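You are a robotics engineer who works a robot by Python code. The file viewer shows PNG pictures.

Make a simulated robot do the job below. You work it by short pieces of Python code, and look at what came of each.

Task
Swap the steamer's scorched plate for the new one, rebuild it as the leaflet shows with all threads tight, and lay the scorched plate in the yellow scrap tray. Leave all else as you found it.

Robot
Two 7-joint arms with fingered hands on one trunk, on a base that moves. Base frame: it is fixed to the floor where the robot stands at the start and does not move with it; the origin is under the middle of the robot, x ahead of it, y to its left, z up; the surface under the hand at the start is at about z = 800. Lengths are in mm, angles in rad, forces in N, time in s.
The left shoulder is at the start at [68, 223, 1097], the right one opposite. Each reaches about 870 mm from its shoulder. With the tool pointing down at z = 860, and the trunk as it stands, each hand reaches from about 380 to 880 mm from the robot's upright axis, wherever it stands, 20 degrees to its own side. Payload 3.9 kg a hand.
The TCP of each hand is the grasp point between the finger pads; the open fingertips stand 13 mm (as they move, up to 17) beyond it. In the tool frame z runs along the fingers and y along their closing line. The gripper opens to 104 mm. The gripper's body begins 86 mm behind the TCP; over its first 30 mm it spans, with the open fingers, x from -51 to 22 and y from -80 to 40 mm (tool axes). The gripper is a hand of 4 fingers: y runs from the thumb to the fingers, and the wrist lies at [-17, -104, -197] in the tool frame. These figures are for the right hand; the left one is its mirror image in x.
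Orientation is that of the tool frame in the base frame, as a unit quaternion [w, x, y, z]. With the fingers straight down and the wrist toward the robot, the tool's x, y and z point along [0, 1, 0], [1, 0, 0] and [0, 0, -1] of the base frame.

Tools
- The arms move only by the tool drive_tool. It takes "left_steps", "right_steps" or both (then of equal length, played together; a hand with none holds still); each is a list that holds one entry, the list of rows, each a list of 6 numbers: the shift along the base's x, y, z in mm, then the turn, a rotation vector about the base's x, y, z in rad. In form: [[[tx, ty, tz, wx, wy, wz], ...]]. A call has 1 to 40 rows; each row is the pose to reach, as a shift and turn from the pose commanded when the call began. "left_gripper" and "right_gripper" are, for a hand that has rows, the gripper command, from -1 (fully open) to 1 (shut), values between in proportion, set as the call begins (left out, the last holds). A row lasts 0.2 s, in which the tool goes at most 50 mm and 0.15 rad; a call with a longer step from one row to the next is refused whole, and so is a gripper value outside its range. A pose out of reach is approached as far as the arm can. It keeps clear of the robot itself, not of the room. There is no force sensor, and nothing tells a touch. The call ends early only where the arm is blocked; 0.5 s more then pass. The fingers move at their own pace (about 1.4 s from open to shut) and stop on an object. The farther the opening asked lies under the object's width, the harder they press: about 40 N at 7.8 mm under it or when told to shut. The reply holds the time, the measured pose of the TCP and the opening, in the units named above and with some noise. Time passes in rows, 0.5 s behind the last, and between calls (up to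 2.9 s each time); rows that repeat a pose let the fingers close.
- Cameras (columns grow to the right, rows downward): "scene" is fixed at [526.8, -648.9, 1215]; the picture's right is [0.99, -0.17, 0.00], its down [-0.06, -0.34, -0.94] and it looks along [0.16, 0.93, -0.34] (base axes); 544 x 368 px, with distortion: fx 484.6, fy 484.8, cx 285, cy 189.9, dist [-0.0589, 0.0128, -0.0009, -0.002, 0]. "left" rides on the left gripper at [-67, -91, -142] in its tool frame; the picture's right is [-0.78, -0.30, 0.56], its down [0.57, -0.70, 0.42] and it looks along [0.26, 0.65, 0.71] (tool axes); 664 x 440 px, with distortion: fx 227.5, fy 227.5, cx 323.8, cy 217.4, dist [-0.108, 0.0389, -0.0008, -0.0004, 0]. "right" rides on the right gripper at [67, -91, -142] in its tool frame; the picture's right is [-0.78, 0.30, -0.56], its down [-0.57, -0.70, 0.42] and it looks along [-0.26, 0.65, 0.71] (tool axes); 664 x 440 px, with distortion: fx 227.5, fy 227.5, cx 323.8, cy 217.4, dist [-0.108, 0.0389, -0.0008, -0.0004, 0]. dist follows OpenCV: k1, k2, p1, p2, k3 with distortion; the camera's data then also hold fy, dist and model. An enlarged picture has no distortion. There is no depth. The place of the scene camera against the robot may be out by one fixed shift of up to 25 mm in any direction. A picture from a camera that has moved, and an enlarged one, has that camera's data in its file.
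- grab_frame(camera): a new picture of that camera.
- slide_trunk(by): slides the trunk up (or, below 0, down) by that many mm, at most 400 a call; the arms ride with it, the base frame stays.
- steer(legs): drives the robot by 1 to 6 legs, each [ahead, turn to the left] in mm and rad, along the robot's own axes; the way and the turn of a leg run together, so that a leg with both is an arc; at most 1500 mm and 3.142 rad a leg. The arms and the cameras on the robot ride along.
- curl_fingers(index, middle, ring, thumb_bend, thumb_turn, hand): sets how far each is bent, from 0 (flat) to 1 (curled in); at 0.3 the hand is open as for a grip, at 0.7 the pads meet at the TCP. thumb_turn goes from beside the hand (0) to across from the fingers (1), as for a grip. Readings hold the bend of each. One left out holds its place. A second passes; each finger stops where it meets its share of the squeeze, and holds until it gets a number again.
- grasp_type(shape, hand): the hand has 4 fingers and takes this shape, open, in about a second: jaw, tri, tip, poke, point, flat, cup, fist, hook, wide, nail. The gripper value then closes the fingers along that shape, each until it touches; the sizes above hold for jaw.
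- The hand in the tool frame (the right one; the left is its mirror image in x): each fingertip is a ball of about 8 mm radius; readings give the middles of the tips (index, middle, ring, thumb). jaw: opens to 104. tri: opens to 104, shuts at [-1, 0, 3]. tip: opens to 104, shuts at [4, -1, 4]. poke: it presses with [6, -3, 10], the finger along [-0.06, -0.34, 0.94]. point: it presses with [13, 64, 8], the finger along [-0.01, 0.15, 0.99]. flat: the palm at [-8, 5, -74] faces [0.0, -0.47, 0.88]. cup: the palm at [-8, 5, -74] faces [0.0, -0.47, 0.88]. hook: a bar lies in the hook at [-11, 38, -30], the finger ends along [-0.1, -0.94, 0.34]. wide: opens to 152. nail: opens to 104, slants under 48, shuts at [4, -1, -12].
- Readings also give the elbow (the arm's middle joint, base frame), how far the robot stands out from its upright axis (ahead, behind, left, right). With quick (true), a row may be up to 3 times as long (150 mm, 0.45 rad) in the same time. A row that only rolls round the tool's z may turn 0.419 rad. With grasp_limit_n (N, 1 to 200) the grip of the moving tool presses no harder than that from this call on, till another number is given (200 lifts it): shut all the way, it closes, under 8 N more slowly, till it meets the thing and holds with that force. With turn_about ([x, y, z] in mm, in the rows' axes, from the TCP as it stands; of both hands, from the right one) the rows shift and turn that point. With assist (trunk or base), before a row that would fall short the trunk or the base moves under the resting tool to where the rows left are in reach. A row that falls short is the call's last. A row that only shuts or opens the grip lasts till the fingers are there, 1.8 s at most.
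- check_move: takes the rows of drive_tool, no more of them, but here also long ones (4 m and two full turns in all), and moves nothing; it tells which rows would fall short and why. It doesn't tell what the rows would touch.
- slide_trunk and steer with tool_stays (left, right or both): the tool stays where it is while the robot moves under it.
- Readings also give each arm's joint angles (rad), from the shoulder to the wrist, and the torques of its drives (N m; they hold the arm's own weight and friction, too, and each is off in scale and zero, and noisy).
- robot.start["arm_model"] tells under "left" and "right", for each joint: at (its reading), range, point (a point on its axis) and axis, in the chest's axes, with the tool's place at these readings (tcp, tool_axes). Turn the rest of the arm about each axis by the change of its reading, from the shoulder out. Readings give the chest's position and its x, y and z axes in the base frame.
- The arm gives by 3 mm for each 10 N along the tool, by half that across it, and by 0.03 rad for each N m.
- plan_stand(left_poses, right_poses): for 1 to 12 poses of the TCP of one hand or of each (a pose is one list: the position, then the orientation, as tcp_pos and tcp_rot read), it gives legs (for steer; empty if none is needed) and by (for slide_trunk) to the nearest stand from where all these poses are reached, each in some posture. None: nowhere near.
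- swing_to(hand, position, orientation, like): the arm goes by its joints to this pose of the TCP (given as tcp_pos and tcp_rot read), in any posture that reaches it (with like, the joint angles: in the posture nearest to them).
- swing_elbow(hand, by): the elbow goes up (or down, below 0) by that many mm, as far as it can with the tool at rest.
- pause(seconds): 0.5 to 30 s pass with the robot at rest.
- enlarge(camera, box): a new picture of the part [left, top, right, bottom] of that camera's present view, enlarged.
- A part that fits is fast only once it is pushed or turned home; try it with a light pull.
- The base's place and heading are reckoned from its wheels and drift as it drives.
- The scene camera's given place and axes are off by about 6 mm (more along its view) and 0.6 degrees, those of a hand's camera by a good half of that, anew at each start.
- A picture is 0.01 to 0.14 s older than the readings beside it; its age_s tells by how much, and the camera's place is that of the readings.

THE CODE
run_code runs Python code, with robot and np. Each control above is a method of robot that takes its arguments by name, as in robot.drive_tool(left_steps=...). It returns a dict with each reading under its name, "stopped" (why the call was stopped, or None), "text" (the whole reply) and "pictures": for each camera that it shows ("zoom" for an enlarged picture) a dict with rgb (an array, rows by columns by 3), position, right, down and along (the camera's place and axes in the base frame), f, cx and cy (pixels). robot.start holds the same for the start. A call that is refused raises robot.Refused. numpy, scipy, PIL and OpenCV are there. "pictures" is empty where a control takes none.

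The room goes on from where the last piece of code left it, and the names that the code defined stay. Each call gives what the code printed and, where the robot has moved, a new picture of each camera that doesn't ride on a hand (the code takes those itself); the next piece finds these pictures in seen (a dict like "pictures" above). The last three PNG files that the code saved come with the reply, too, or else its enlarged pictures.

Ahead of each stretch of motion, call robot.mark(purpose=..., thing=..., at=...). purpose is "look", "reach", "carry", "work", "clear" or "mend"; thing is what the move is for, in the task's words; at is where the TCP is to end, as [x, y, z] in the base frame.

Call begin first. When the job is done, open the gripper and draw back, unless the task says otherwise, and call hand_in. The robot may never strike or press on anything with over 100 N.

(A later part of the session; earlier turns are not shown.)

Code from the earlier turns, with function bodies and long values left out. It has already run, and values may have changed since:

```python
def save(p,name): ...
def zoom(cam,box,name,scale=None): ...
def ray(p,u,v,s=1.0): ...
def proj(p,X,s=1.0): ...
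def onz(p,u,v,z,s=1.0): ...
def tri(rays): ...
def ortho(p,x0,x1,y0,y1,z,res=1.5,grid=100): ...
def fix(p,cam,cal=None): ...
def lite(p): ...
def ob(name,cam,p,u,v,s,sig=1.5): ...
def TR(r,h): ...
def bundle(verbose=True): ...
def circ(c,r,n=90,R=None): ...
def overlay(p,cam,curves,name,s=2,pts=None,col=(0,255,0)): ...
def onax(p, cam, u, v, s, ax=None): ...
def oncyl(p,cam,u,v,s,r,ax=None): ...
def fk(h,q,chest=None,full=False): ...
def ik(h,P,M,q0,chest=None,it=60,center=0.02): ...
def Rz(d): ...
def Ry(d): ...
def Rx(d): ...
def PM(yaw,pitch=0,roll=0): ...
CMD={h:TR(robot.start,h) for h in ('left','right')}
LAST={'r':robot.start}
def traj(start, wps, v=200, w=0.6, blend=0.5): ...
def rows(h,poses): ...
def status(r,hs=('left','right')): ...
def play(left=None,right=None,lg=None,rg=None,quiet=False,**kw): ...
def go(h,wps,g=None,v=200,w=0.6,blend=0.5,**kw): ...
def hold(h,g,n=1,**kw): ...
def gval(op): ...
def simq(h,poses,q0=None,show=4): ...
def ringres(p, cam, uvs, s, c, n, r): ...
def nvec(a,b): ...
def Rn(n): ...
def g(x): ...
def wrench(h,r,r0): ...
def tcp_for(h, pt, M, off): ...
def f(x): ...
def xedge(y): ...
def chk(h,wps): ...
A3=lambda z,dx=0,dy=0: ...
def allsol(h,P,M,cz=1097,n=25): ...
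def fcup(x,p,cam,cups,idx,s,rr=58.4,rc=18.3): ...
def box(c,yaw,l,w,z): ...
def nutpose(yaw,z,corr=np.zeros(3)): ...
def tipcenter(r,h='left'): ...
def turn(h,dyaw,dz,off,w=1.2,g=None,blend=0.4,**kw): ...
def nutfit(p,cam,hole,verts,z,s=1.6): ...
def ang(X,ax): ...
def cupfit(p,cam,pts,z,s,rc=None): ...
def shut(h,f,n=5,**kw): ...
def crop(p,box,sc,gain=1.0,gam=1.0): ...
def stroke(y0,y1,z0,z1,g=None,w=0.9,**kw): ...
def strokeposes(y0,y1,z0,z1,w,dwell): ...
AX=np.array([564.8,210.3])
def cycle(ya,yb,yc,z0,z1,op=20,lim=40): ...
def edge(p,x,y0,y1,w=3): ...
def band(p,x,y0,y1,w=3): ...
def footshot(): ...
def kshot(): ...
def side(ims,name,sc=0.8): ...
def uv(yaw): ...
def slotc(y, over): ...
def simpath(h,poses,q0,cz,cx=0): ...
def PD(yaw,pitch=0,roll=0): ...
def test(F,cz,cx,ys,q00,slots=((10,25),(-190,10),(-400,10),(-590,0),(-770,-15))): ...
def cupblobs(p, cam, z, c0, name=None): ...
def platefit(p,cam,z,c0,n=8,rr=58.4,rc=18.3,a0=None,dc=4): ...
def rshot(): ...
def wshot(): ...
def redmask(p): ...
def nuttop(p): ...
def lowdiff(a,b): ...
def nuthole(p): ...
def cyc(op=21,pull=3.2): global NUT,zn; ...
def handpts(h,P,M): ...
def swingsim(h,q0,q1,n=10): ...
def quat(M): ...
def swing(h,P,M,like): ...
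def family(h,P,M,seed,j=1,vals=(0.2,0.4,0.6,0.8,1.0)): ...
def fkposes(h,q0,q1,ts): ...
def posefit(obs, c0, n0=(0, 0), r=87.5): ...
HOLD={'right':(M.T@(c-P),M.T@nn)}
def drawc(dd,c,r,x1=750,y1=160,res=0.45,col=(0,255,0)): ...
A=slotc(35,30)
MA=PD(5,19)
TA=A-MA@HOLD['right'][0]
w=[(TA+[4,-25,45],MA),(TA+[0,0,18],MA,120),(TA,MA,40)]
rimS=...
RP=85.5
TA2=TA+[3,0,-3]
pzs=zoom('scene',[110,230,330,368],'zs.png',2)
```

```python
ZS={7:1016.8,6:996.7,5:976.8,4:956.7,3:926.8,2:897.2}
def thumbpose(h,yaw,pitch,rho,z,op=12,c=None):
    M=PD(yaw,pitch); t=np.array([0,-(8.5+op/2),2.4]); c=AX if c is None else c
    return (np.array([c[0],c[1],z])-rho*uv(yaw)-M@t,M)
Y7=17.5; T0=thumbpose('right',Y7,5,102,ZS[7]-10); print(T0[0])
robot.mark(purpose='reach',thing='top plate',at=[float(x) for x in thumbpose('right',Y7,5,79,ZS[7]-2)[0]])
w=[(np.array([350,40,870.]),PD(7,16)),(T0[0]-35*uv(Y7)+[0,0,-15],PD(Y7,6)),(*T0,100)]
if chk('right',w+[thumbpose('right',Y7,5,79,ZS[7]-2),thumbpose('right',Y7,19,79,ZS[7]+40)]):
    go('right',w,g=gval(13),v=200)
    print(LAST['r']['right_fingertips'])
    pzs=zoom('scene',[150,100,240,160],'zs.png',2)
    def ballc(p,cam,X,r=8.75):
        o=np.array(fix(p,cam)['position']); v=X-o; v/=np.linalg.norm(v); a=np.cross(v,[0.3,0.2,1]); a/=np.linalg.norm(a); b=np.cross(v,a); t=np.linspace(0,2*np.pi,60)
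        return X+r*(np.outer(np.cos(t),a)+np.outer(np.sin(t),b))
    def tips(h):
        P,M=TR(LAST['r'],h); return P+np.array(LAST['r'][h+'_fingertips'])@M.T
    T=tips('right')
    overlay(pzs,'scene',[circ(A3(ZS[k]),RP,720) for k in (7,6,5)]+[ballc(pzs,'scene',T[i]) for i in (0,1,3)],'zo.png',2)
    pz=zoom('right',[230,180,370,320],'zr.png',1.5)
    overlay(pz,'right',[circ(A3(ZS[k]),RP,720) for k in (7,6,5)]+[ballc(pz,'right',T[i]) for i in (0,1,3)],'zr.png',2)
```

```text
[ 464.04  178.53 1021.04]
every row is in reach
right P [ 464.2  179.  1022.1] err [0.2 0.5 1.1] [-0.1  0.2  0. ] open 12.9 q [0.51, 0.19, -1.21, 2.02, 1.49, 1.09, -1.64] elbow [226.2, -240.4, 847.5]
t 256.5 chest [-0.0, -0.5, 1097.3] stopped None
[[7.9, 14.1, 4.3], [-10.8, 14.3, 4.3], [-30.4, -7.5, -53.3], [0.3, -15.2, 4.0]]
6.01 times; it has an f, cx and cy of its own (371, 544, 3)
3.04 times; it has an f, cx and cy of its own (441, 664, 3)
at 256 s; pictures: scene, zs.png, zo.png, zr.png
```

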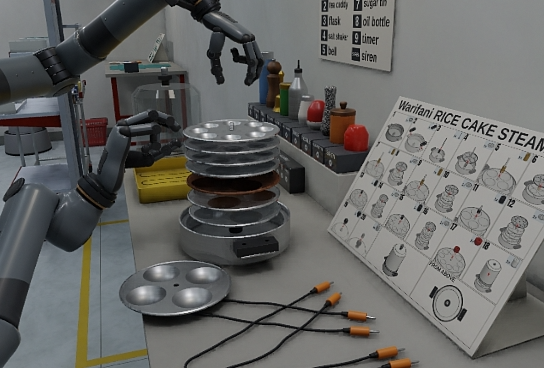

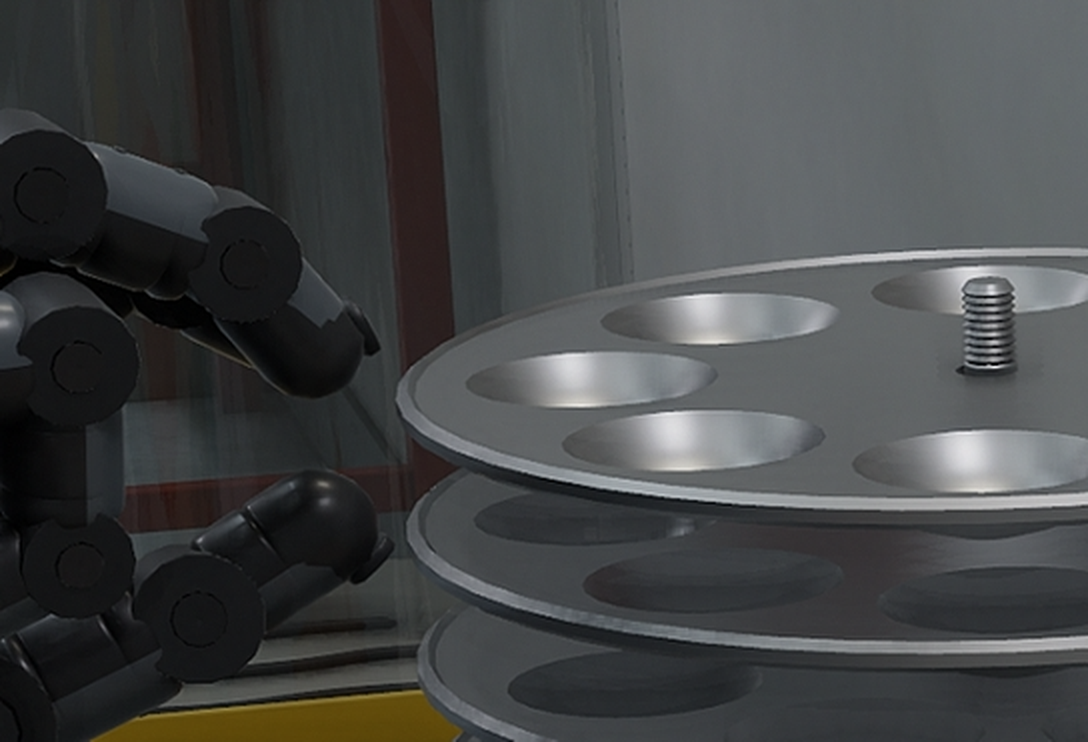

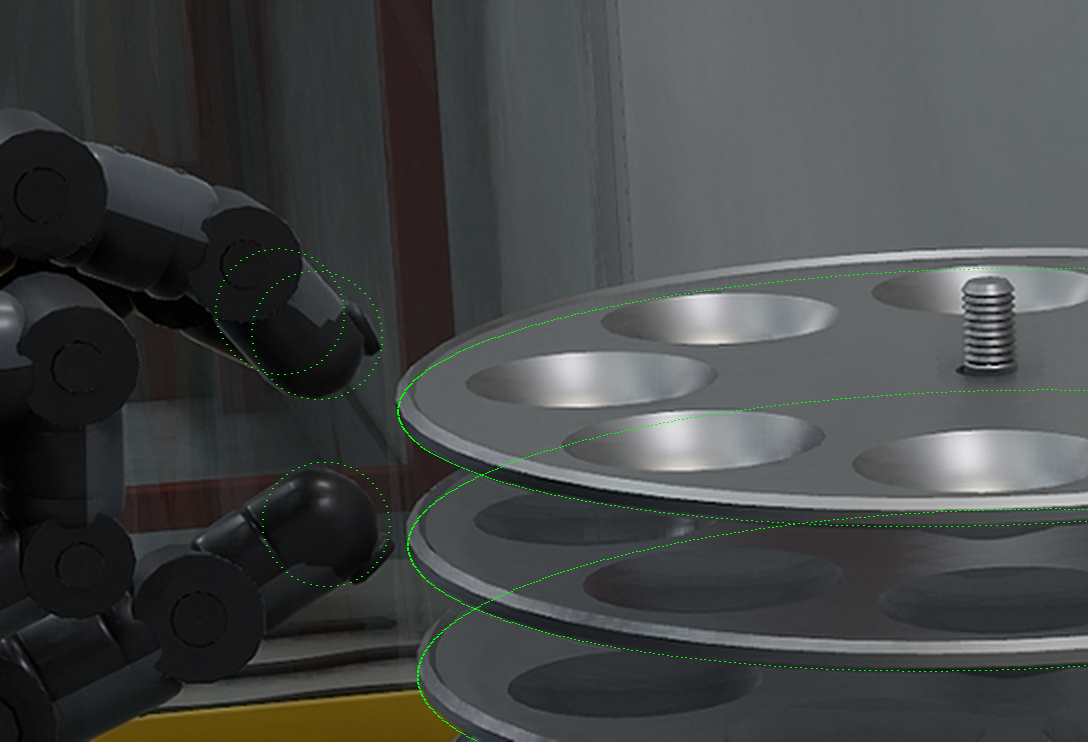

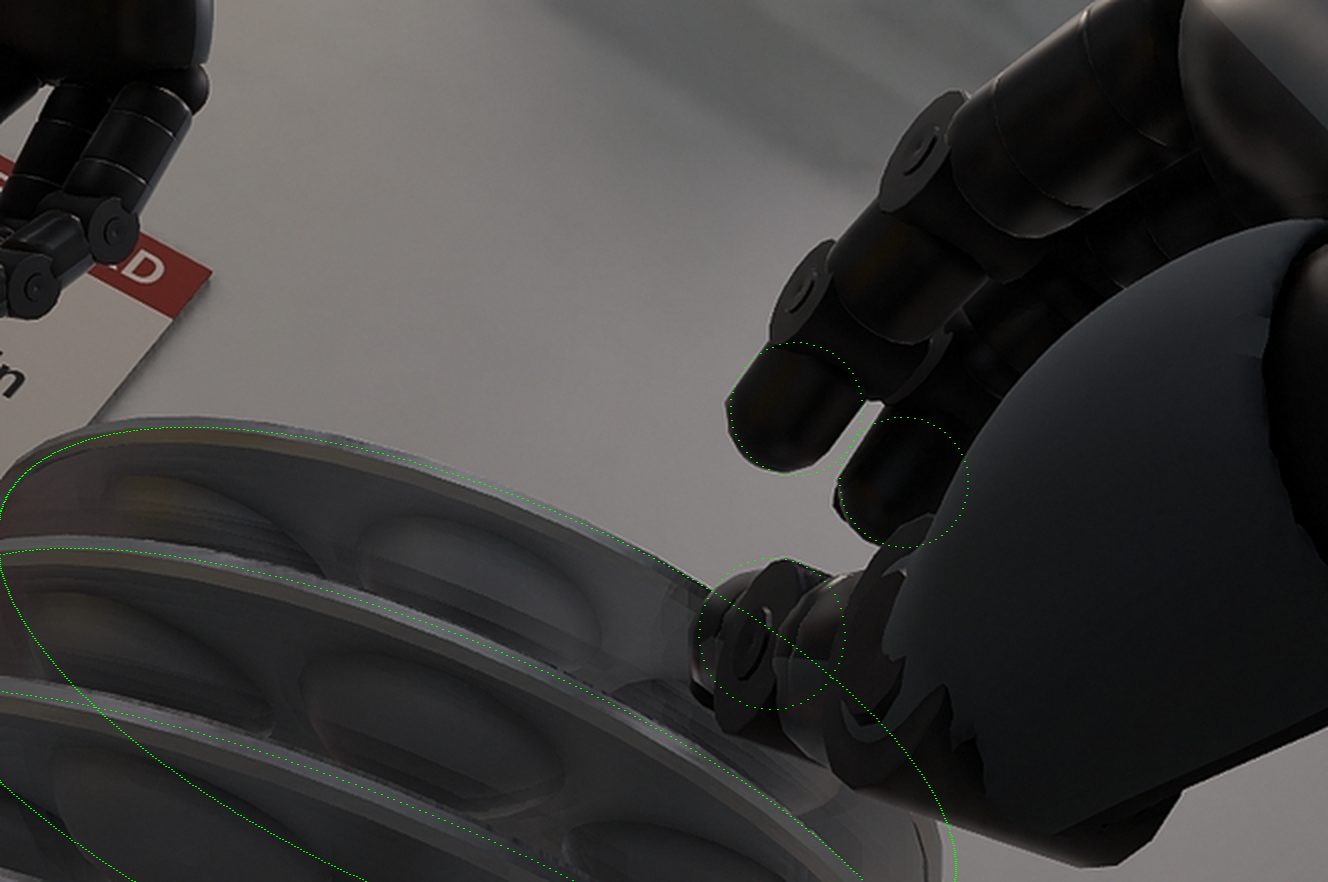

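```python
ZS={k:v+1.8 for k,v in ZS.items()}
def enter(h,k,yaw,pitch=5,dz=0,rho=79.5,c=None):
    z=ZS[k]+dz
    return [(*thumbpose(h,yaw,pitch,96,z-10,c=c),60),(*thumbpose(h,yaw,pitch,89,z-9.6,c=c),30),(*thumbpose(h,yaw,pitch,85,z-7.5,c=c),30),(*thumbpose(h,yaw,pitch,rho,z-3.5,c=c),30)]
go('right',enter('right',7,Y7,rho=80.5),blend=0.1)
print(LAST['r']['right_fingertips'])
z0=zoom('scene',[150,100,290,190],'z0.png',2)
r=shut('right',40,3)
z1=zoom('scene',[150,100,290,190],'z1.png',2)
```

```text
right P [ 485.3  184.7 1029.5] err [ 0.8 -0.3  0.2] [-0.1  0.2  0. ] open 12.9 q [0.54, 0.16, -1.16, 1.97, 1.52, 1.06, -1.62] elbow [235.8, -226.6, 855.9]
t 257.8 chest [-0.0, -0.5, 1097.3] stopped None
[[7.9, 14.1, 4.3], [-10.8, 14.3, 4.3], [-30.4, -7.5, -53.3], [0.3, -15.2, 4.0]]
3.87 times; it has an f, cx and cy of its own (371, 544, 3)
shut right 0.2 [[6.7, 7.2, 3.1], [-10.8, 8.2, 3.1], [-30.8, -5.1, -63.5], [-1.2, -3.3, 0.9]] t 259.9
3.87 times; it has an f, cx and cy of its own (371, 544, 3)
at 260 s; pictures: scene, z0.png, z1.png
```

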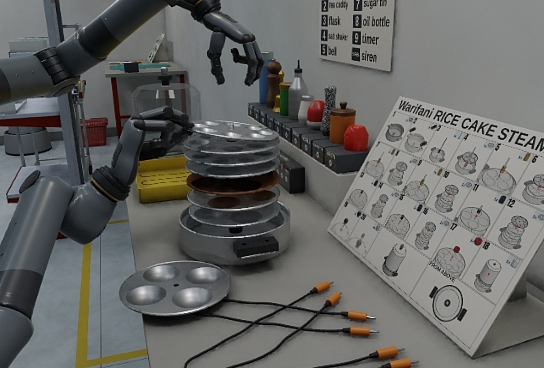

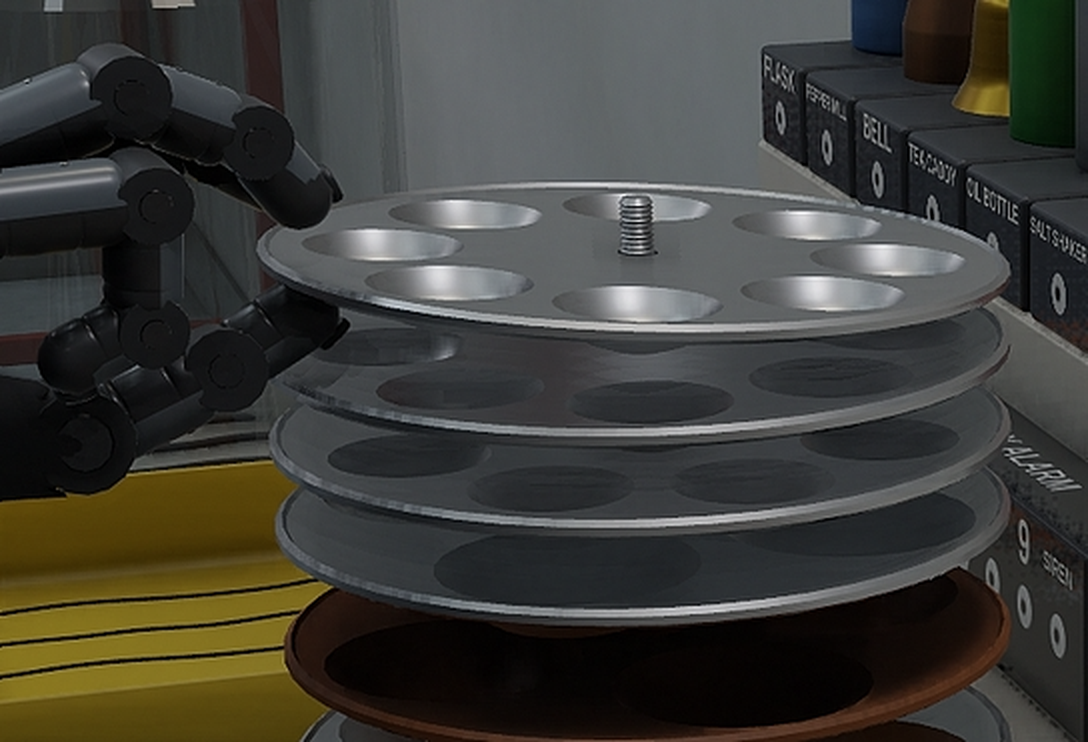

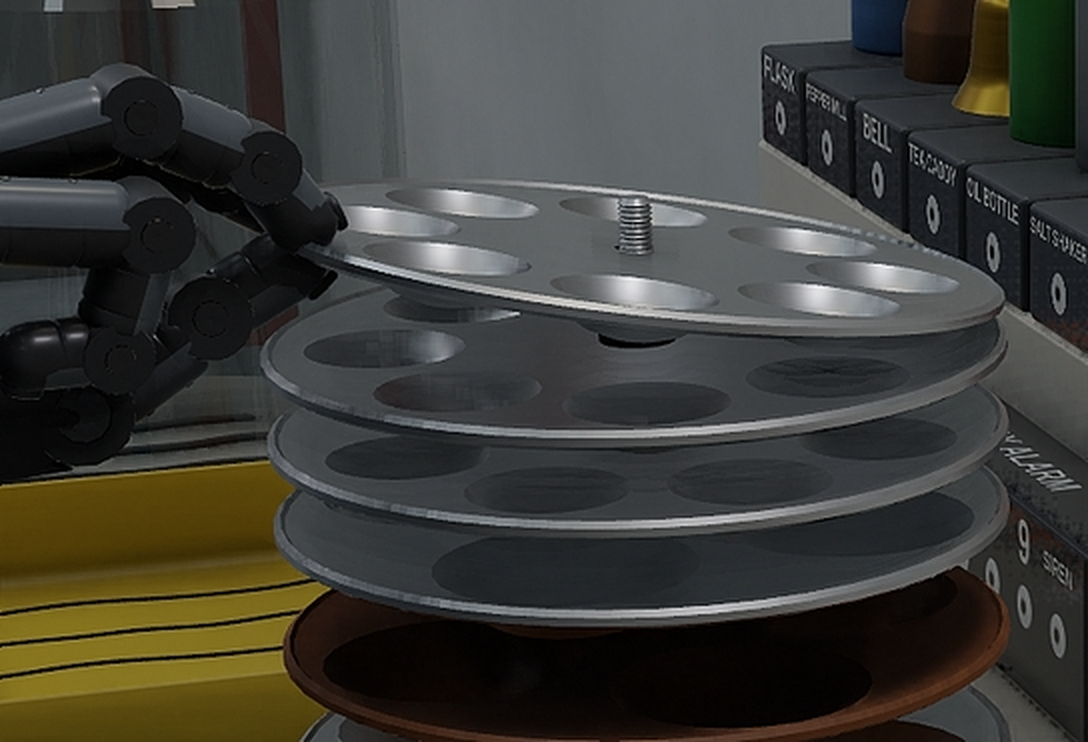

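```python
PP={'right':np.array([-1,1.5,2.5]),'left':np.array([1,1.5,2.5])}
def pinchpt(h): P,M=CMD[h]; return P+M@PP[h]
def ppose(h,X,yaw,pitch,roll=0): M=PD(yaw,pitch,roll); return (np.array(X,float)-M@PP[h],M)
X=pinchpt('right'); print(X,np.linalg.norm(X[:2]-AX))
robot.mark(purpose='carry',thing='top plate',at=[440,-325,810])
r=go('right',[ppose('right',X+[0,0,4],Y7,19.5),(*ppose('right',X+[0,0,28],Y7,19.5),45)],w=0.35,blend=0.3)
print(r['right_fingertips'])
z1=zoom('scene',[150,90,290,180],'z1.png',2)
pl=zoom('left',[380,70,640,270],'zl.png',2)
```

```text
[ 487.09  184.75 1031.05] 81.80098503836994
right P [ 484.5  186.6 1057.6] err [-0.5  1.5  0.8] [-0.3  0.1  0.2] open 0.2 q [0.66, 0.15, -1.22, 1.81, 1.27, 1.19, -1.41] elbow [260.4, -216.8, 874.8]
t 261.8 chest [0.4, -0.3, 1097.5] stopped None
[[6.3, 8.3, 3.9], [-11.4, 8.2, 4.5], [-30.2, -4.0, -63.9], [-1.4, -4.0, 1.3]]
3.87 times; it has an f, cx and cy of its own (371, 544, 3)
2.05 times; it has an f, cx and cy of its own (441, 664, 3)
at 262 s; pictures: scene, z1.png, zl.png
```

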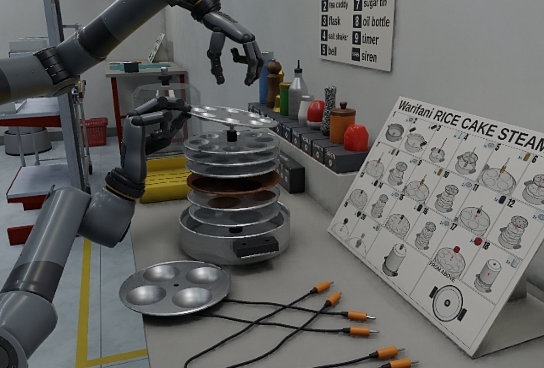

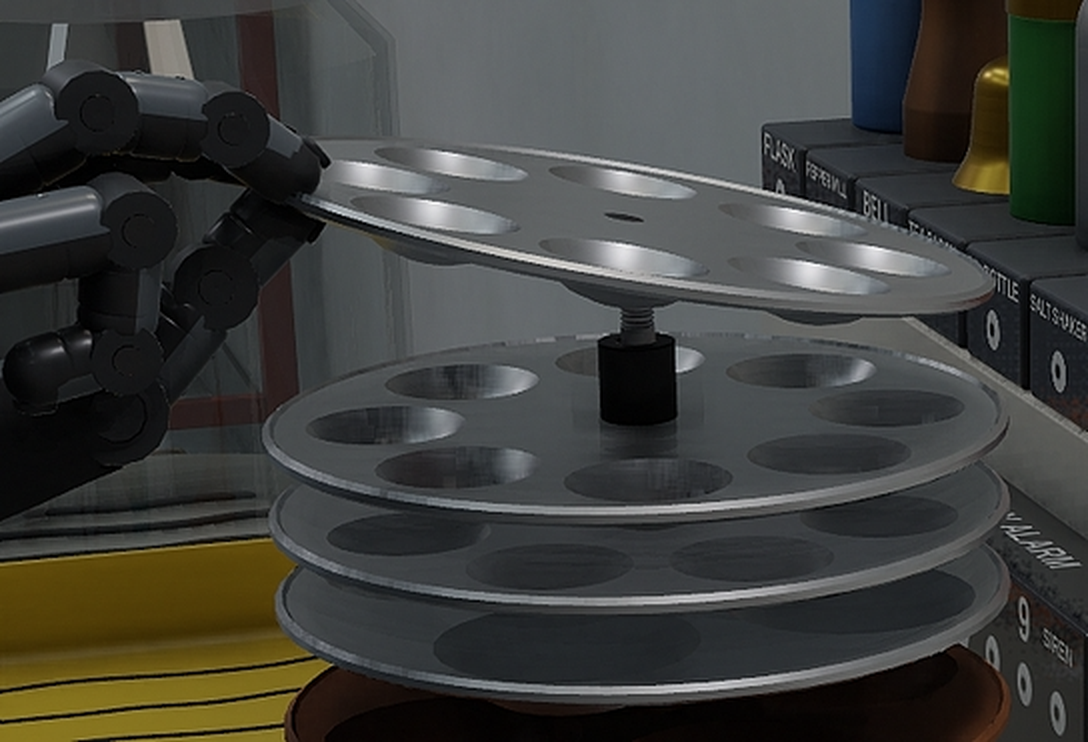

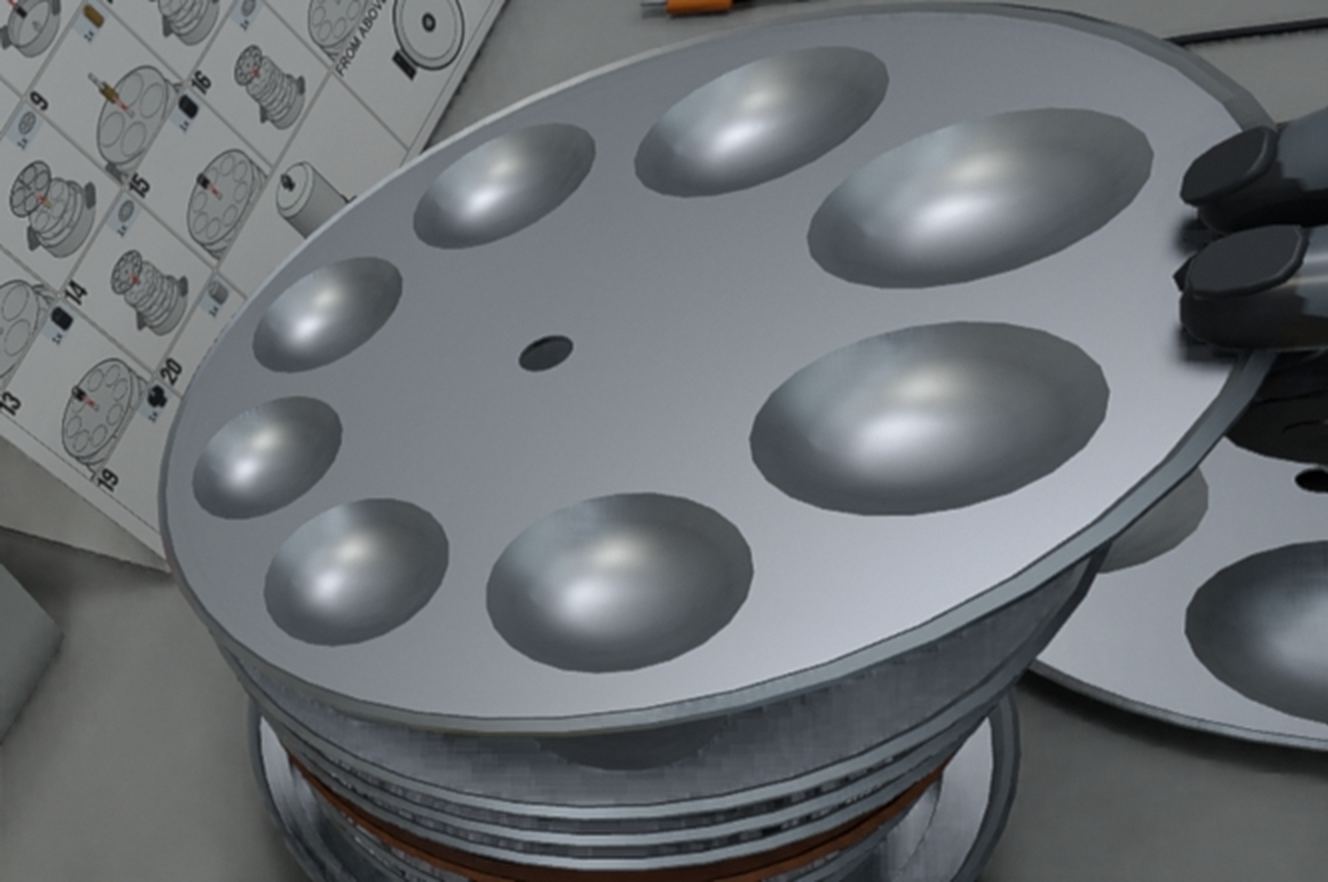

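```python
rimL=[(158,500),(185,380),(260,275),(400,170),(560,85),(760,20),(950,3),(1120,25),(1240,90),(1240,420),(1130,535),(950,635),(750,705),(550,733),(350,712),(215,630)]
rimS=[(310,140),(420,140),(600,158),(800,203),(930,245),(995,285),(960,311),(860,315),(700,303),(500,266),(380,233),(300,205)]
c,nn,e=posefit([(pl,'left',2,rimL,(546,353)),(z1,'scene',2,rimS,(624,216))],np.array([562,210,1045.]),(0.2,0.05),86.3); print(c,nn,e,np.degrees(np.arccos(nn[2])))
c2,nn2,e=posefit([(pl,'left',2,rimL,(546,353))],np.array([562,210,1045.]),(0.2,0.05),86.); print(c2,nn2,e,np.degrees(np.arccos(nn2[2])))
print(tri([ray(fix(pl,'left'),546,353,2),ray(fix(z1,'scene'),624,216,2)]))
T=tips('right')
for i in (0,1,3):
    v=T[i]-c; print(i,'height',v@nn,'radial',np.linalg.norm(v-(v@nn)*nn))
z2=zoom('scene',[160,90,220,140],'z2.png',2)
pz1=zoom('right',[250,210,370,320],'z1.png',2)
```

```text
[ 564.59  212.91 1044.57] [0.18 0.01 0.98] 4.167501798482922 10.603526404403468
[ 564.81  212.77 1044.6 ] [0.17 0.02 0.99] 2.3811181214240533 9.826528345424437
(array([ 564.01,  213.58, 1045.56]), [0.5, 0.5])
0 height 6.597100626901121 radial 86.17712203473354
1 height 7.631848300004392 radial 86.21991918423939
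3 height -5.007939485612067 radial 82.19168601495936
7.36 times; it has an f, cx and cy of its own (371, 544, 3)
3.88 times; it has an f, cx and cy of its own (441, 664, 3)
at 262 s; pictures: z2.png, z1.png
```

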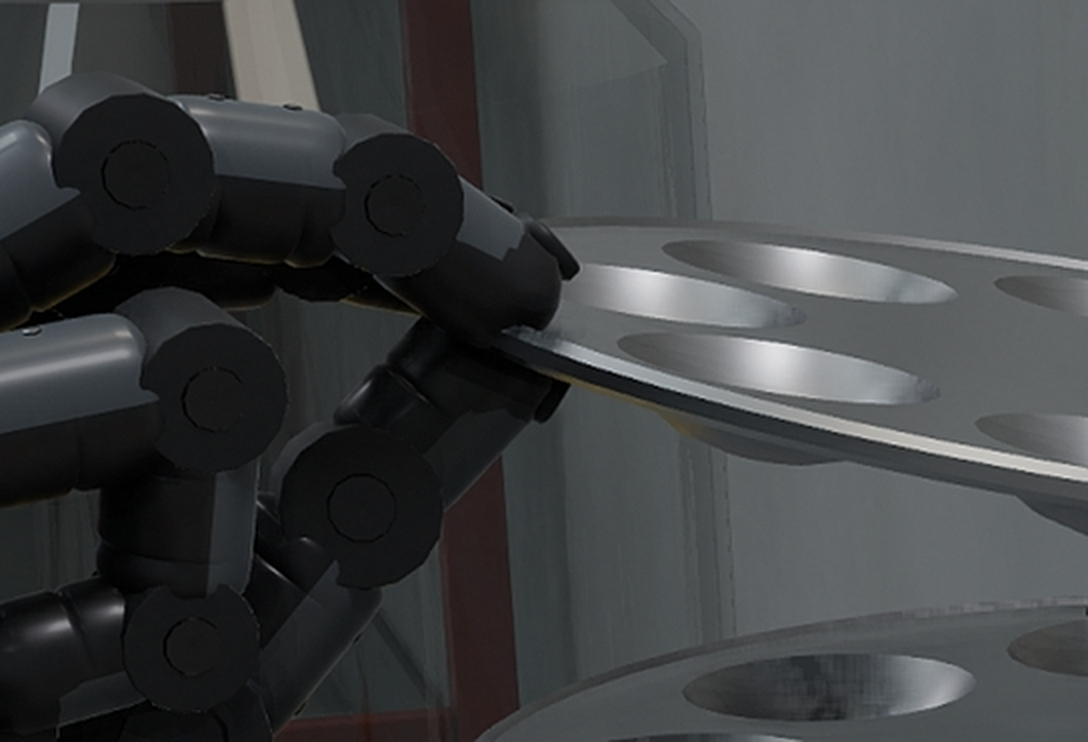

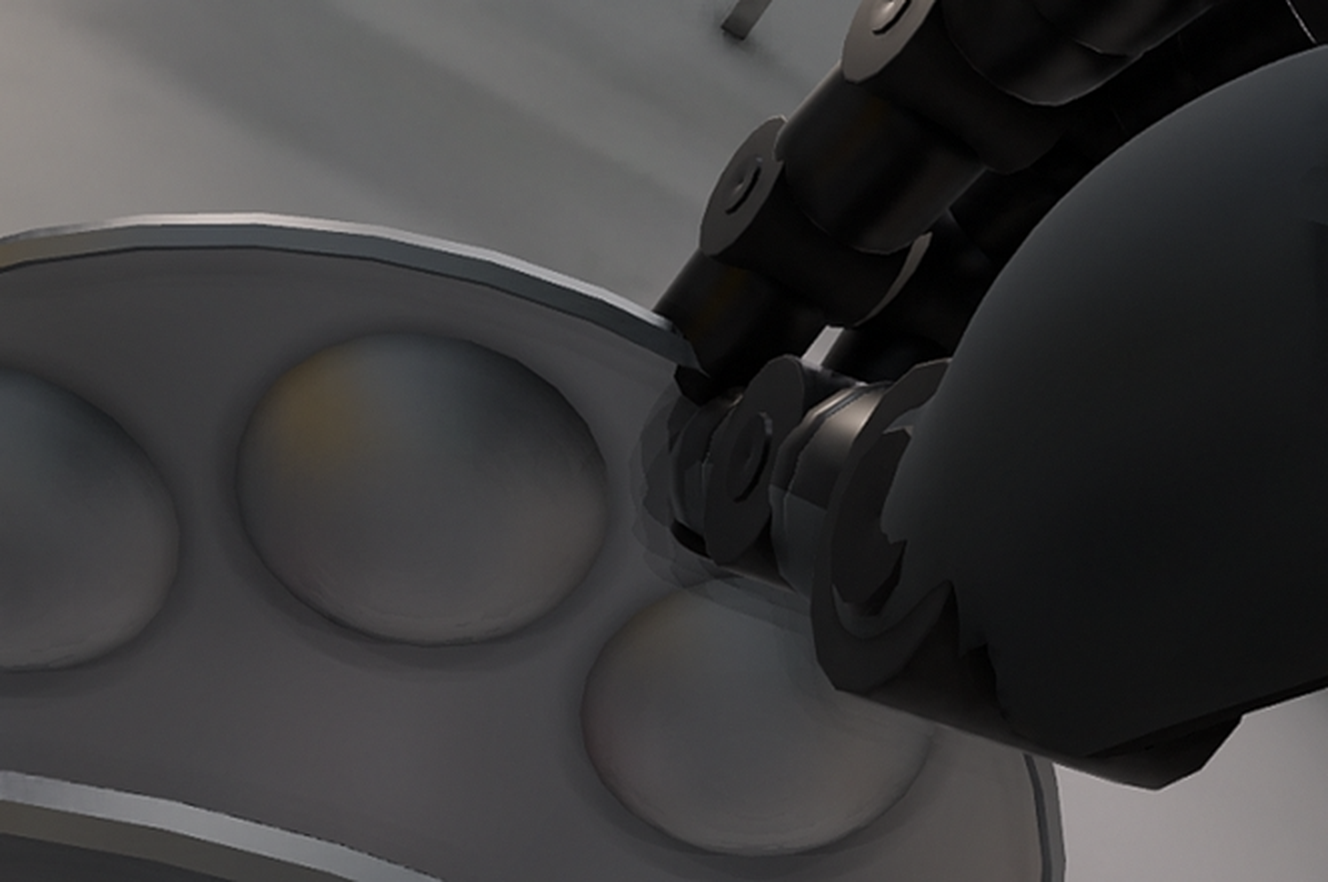

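```python
for i in range(3):
    pa=robot.enlarge(camera='left',box=[430,120,530,190])['pictures']['zoom']; print(pa['position'],pa['along'],pa['right'])
rodL=ray(fix(pa,'left'),322,236,1); rodS=ray(fix(z0,'scene'),636,197,2)
print('rod tip',tri([rodL,rodS]))
pl2=zoom('left',[440,110,540,180],'zl.png',2)
zs2=zoom('scene',[205,100,265,145],'zs.png',2)
```

```text
[ 478.9  344.7 1230. ] [ 0.7   0.03 -0.71] [-0.54 -0.63 -0.56]
[ 478.9  344.7 1230. ] [ 0.7   0.03 -0.71] [-0.54 -0.63 -0.56]
[ 478.9  344.7 1230. ] [ 0.7   0.03 -0.71] [-0.54 -0.63 -0.56]
rod tip (array([ 566.34,  213.26, 1031.99]), [0.6, 0.6])
5.69 times; it has an f, cx and cy of its own (441, 664, 3)
8.23 times; it has an f, cx and cy of its own (371, 544, 3)
at 262 s; pictures: zl.png, zs.png
```

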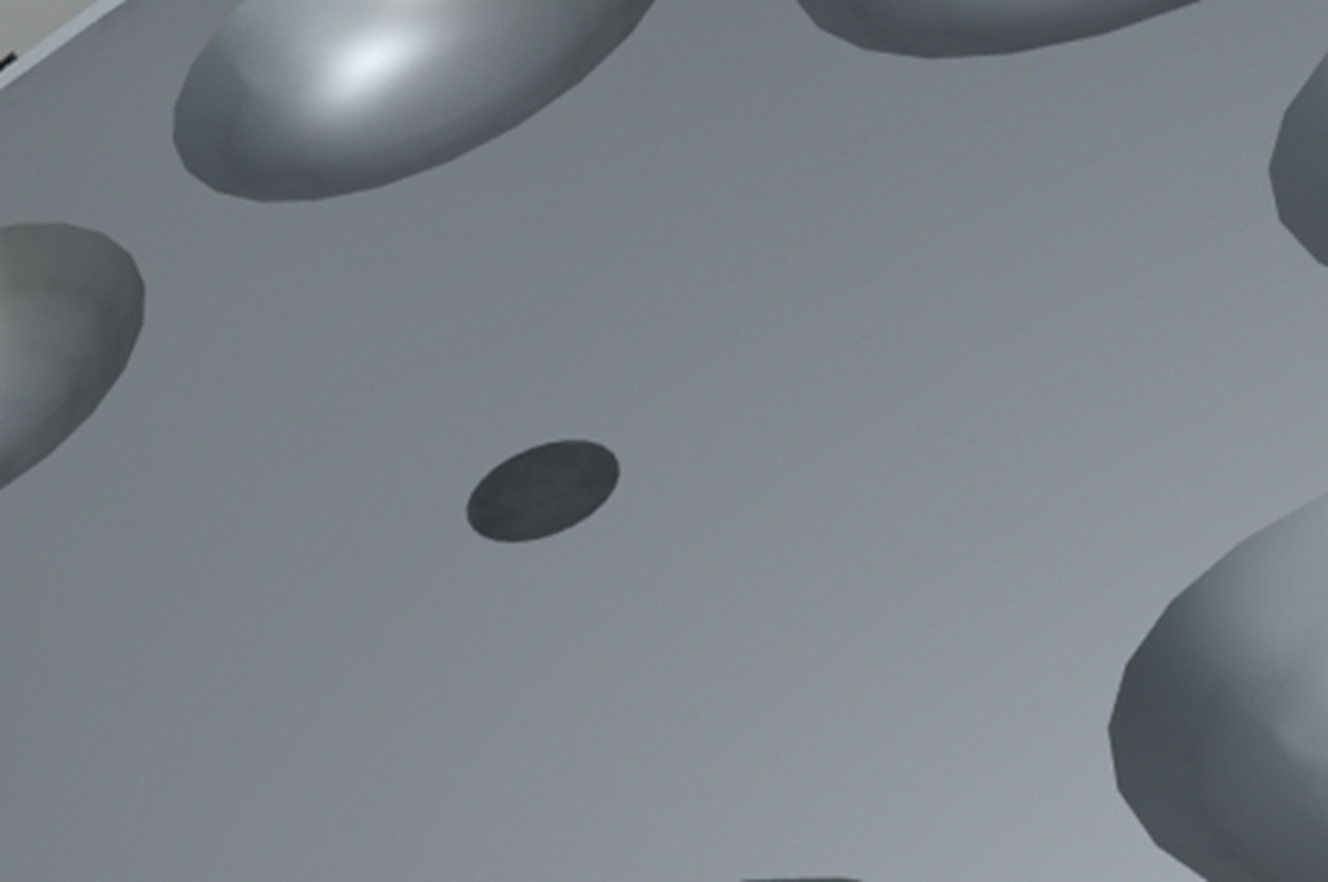

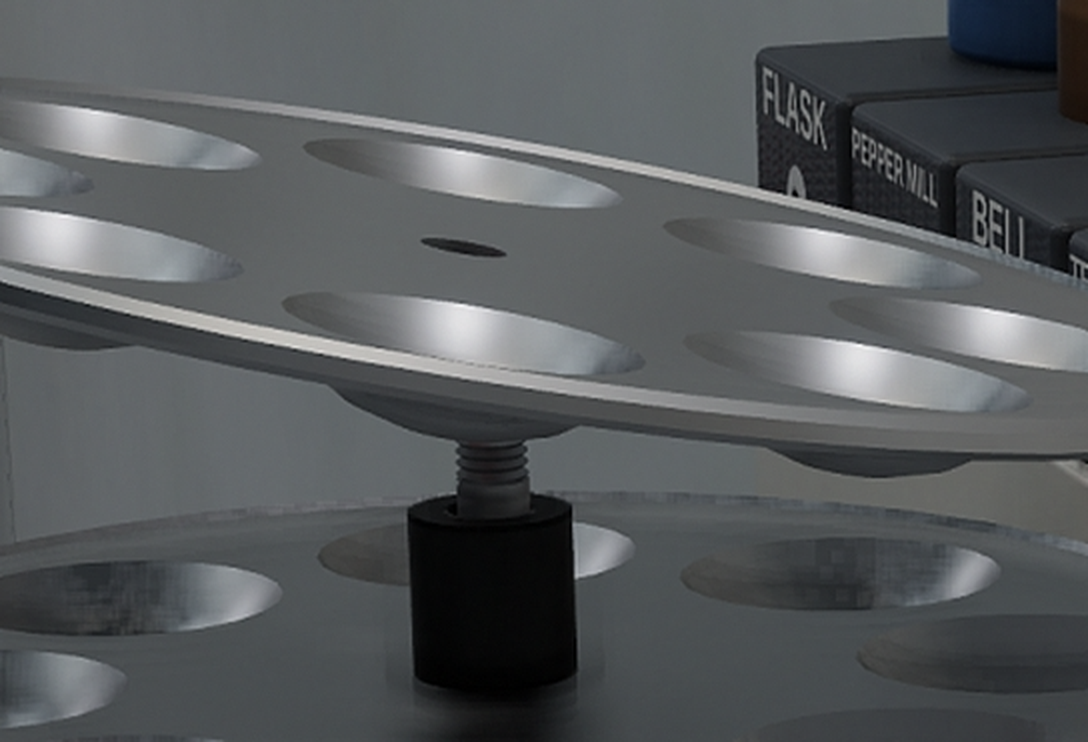

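```python
H=tri([ray(fix(pl2,'left'),543,491,2),ray(fix(zs2,'scene'),462,247,2)]); print(H)
print(onax(zs2,'scene',462,247,2),onax(zs2,'scene',492,470,2),onax(z0,'scene',636,197,2))
print(TR(LAST['r'],'left')[0],LAST['r']['left_tcp_rot'])
ROD=np.array([566.3,213.3,1032.0])
```

```text
(array([ 563.92,  213.5 , 1045.34]), [0.6, 0.6])
[  -1.65 1045.68] [   0.63 1021.4 ] [   0.81 1032.39]
[ 587.3  376.6 1089.7] [-0.001, 0.819, 0.574, -0.001]
at 262 s; pictures: none, as the robot has not moved
```

```python
robot.mark(purpose='mend',thing='top plate',at=[float(x) for x in X+[2.3,0,0]])
X2=X+[2.3,-0.3,0]
r=go('right',[(*ppose('right',X2+[0,0,21],Y7,19.5),25),(*ppose('right',X2+[0,0,9],Y7,19.5),20)],blend=0.2)
print(r['right_fingertips'])
zs2=zoom('scene',[160,95,290,165],'zs.png',2)
pl2=zoom('left',[440,120,540,190],'zl.png',1)
```

```text
right P [ 486.4  184.3 1038.1] err [-0.9 -0.5  0.3] [-0.2  0.2  0.1] open 0.2 q [0.65, 0.15, -1.24, 1.77, 1.24, 1.23, -1.37] elbow [260.2, -219.3, 870.4]
t 263.5 chest [0.2, -0.4, 1097.5] stopped None
[[6.3, 8.3, 3.9], [-11.4, 8.2, 4.5], [-30.2, -4.0, -63.9], [-1.4, -4.0, 1.3]]
4.17 times; it has an f, cx and cy of its own (371, 544, 3)
5.73 times; it has an f, cx and cy of its own (441, 664, 3)
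at 263 s; pictures: scene, zs.png, zl.png
```

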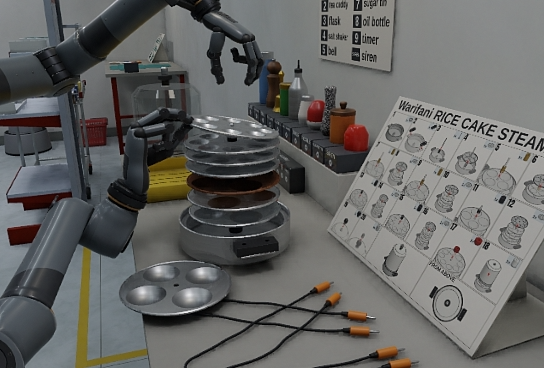

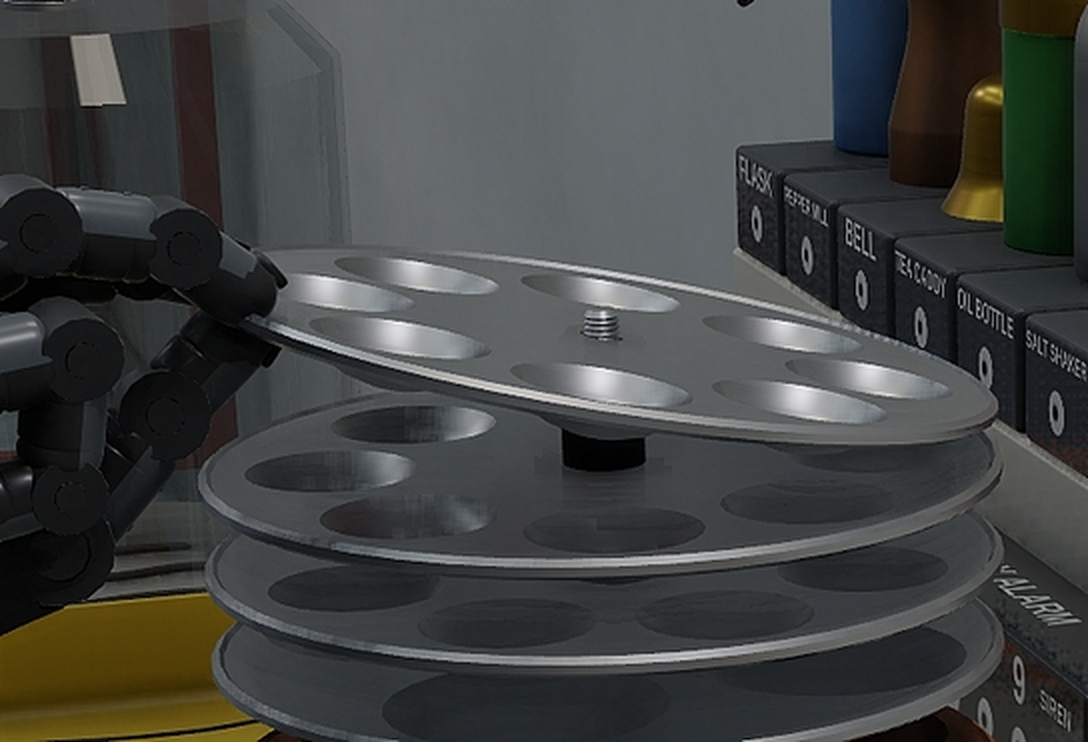

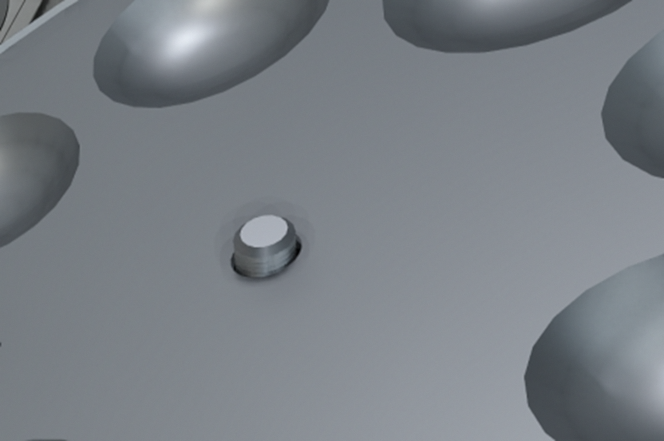

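```python
X3=X2+[0,0,0.5]
go('right',[(*ppose('right',X3,Y7,0),25)],w=0.35,blend=0.2,quiet=True)
r=hold('right',gval(9),2,quiet=True); print(r['right_fingertips'],r['right_opening'])
z0=zoom('scene',[160,95,290,165],'z0.png',2)
Tn=thumbpose('right',Y7,0,75,ZS[7]-0.5,op=9); print(Tn[0],CMD['right'][0])
```

```text
[[8.0, 11.4, 4.8], [-11.4, 10.3, 2.6], [-30.2, -4.0, -63.9], [0.4, -9.4, 1.8]] 8.1
4.17 times; it has an f, cx and cy of its own (371, 544, 3)
[ 490.98  187.03 1031.1 ] [ 486.71  184.65 1030.05]
at 267 s; pictures: scene, z0.png
```

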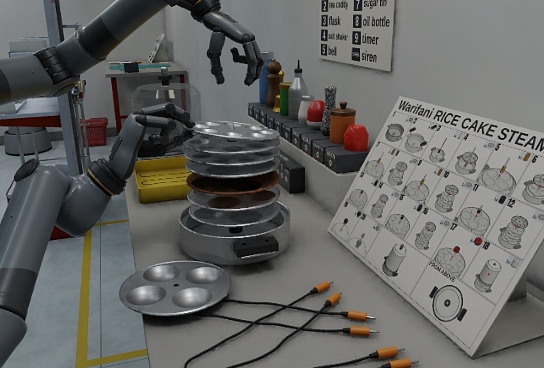

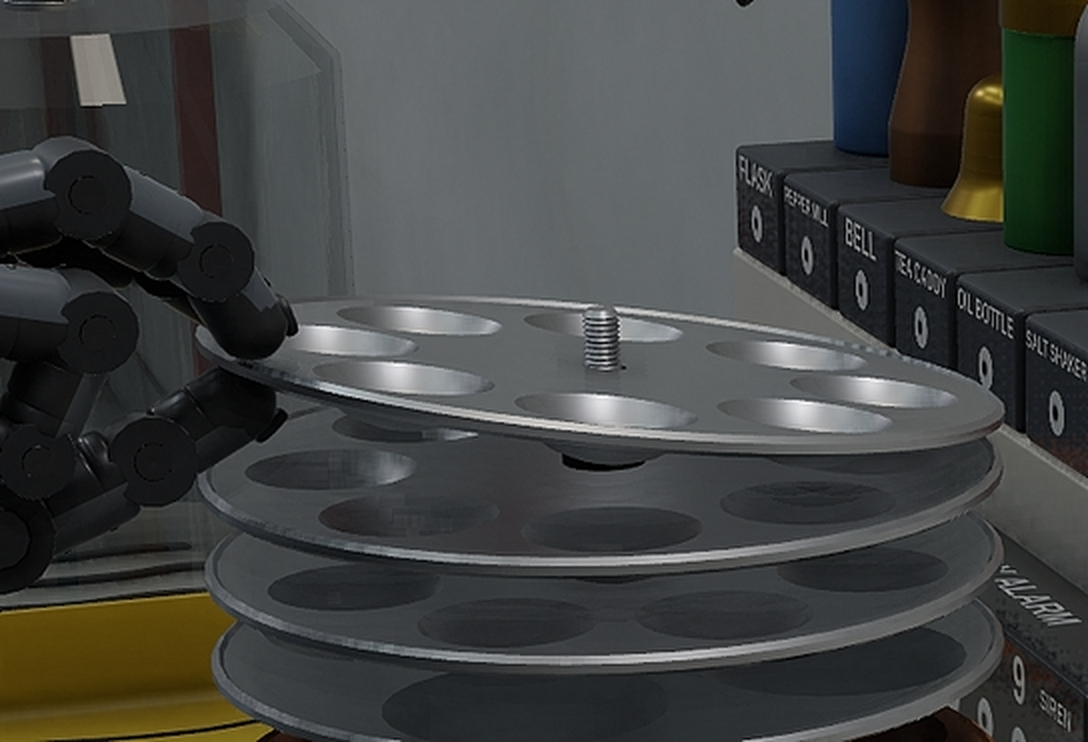

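```python
P=CMD['right'][0]+5.5*uv(Y7)
go('right',[(P,PD(Y7,0))],v=25,blend=0.1,quiet=True)
r=shut('right',40,3)
z0=zoom('scene',[160,95,290,165],'z0.png',2)
X=pinchpt('right'); print(X,np.linalg.norm(X[:2]-AX))
robot.mark(purpose='carry',thing='top plate',at=[440,-325,810])
r=go('right',[ppose('right',X+[0,0,6],Y7,19.5),(*ppose('right',X+[0,0,30],Y7,19.5),45)],w=0.4,blend=0.3)
print(r['right_fingertips'])
z1=zoom('scene',[150,90,290,180],'z1.png',2)
pl=zoom('left',[380,70,640,270],'zl.png',2)
```

```text
shut right 0.0 [[6.9, 5.8, 3.2], [-11.1, 6.2, 3.2], [-30.1, -6.8, -60.0], [-0.7, -4.7, 1.7]] t 269.5
4.17 times; it has an f, cx and cy of its own (371, 544, 3)
[ 494.64  186.1  1031.55] 74.21789096809738
right P [ 492.3  186.6 1058.5] err [-0.3  0.1 -0.8] [-0.   0.2 -0.2] open 0.0 q [0.66, 0.14, -1.2, 1.79, 1.27, 1.18, -1.4] elbow [264.8, -215.0, 873.6]
t 271.8 chest [-0.6, 0.4, 1097.5] stopped None
[[7.4, 7.9, 2.9], [-11.1, 6.2, 3.2], [-29.6, -5.2, -64.8], [-0.7, -4.7, 1.7]]
3.87 times; it has an f, cx and cy of its own (371, 544, 3)
2.05 times; it has an f, cx and cy of its own (441, 664, 3)
at 272 s; pictures: scene, z0.png, z1.png, zl.png
```

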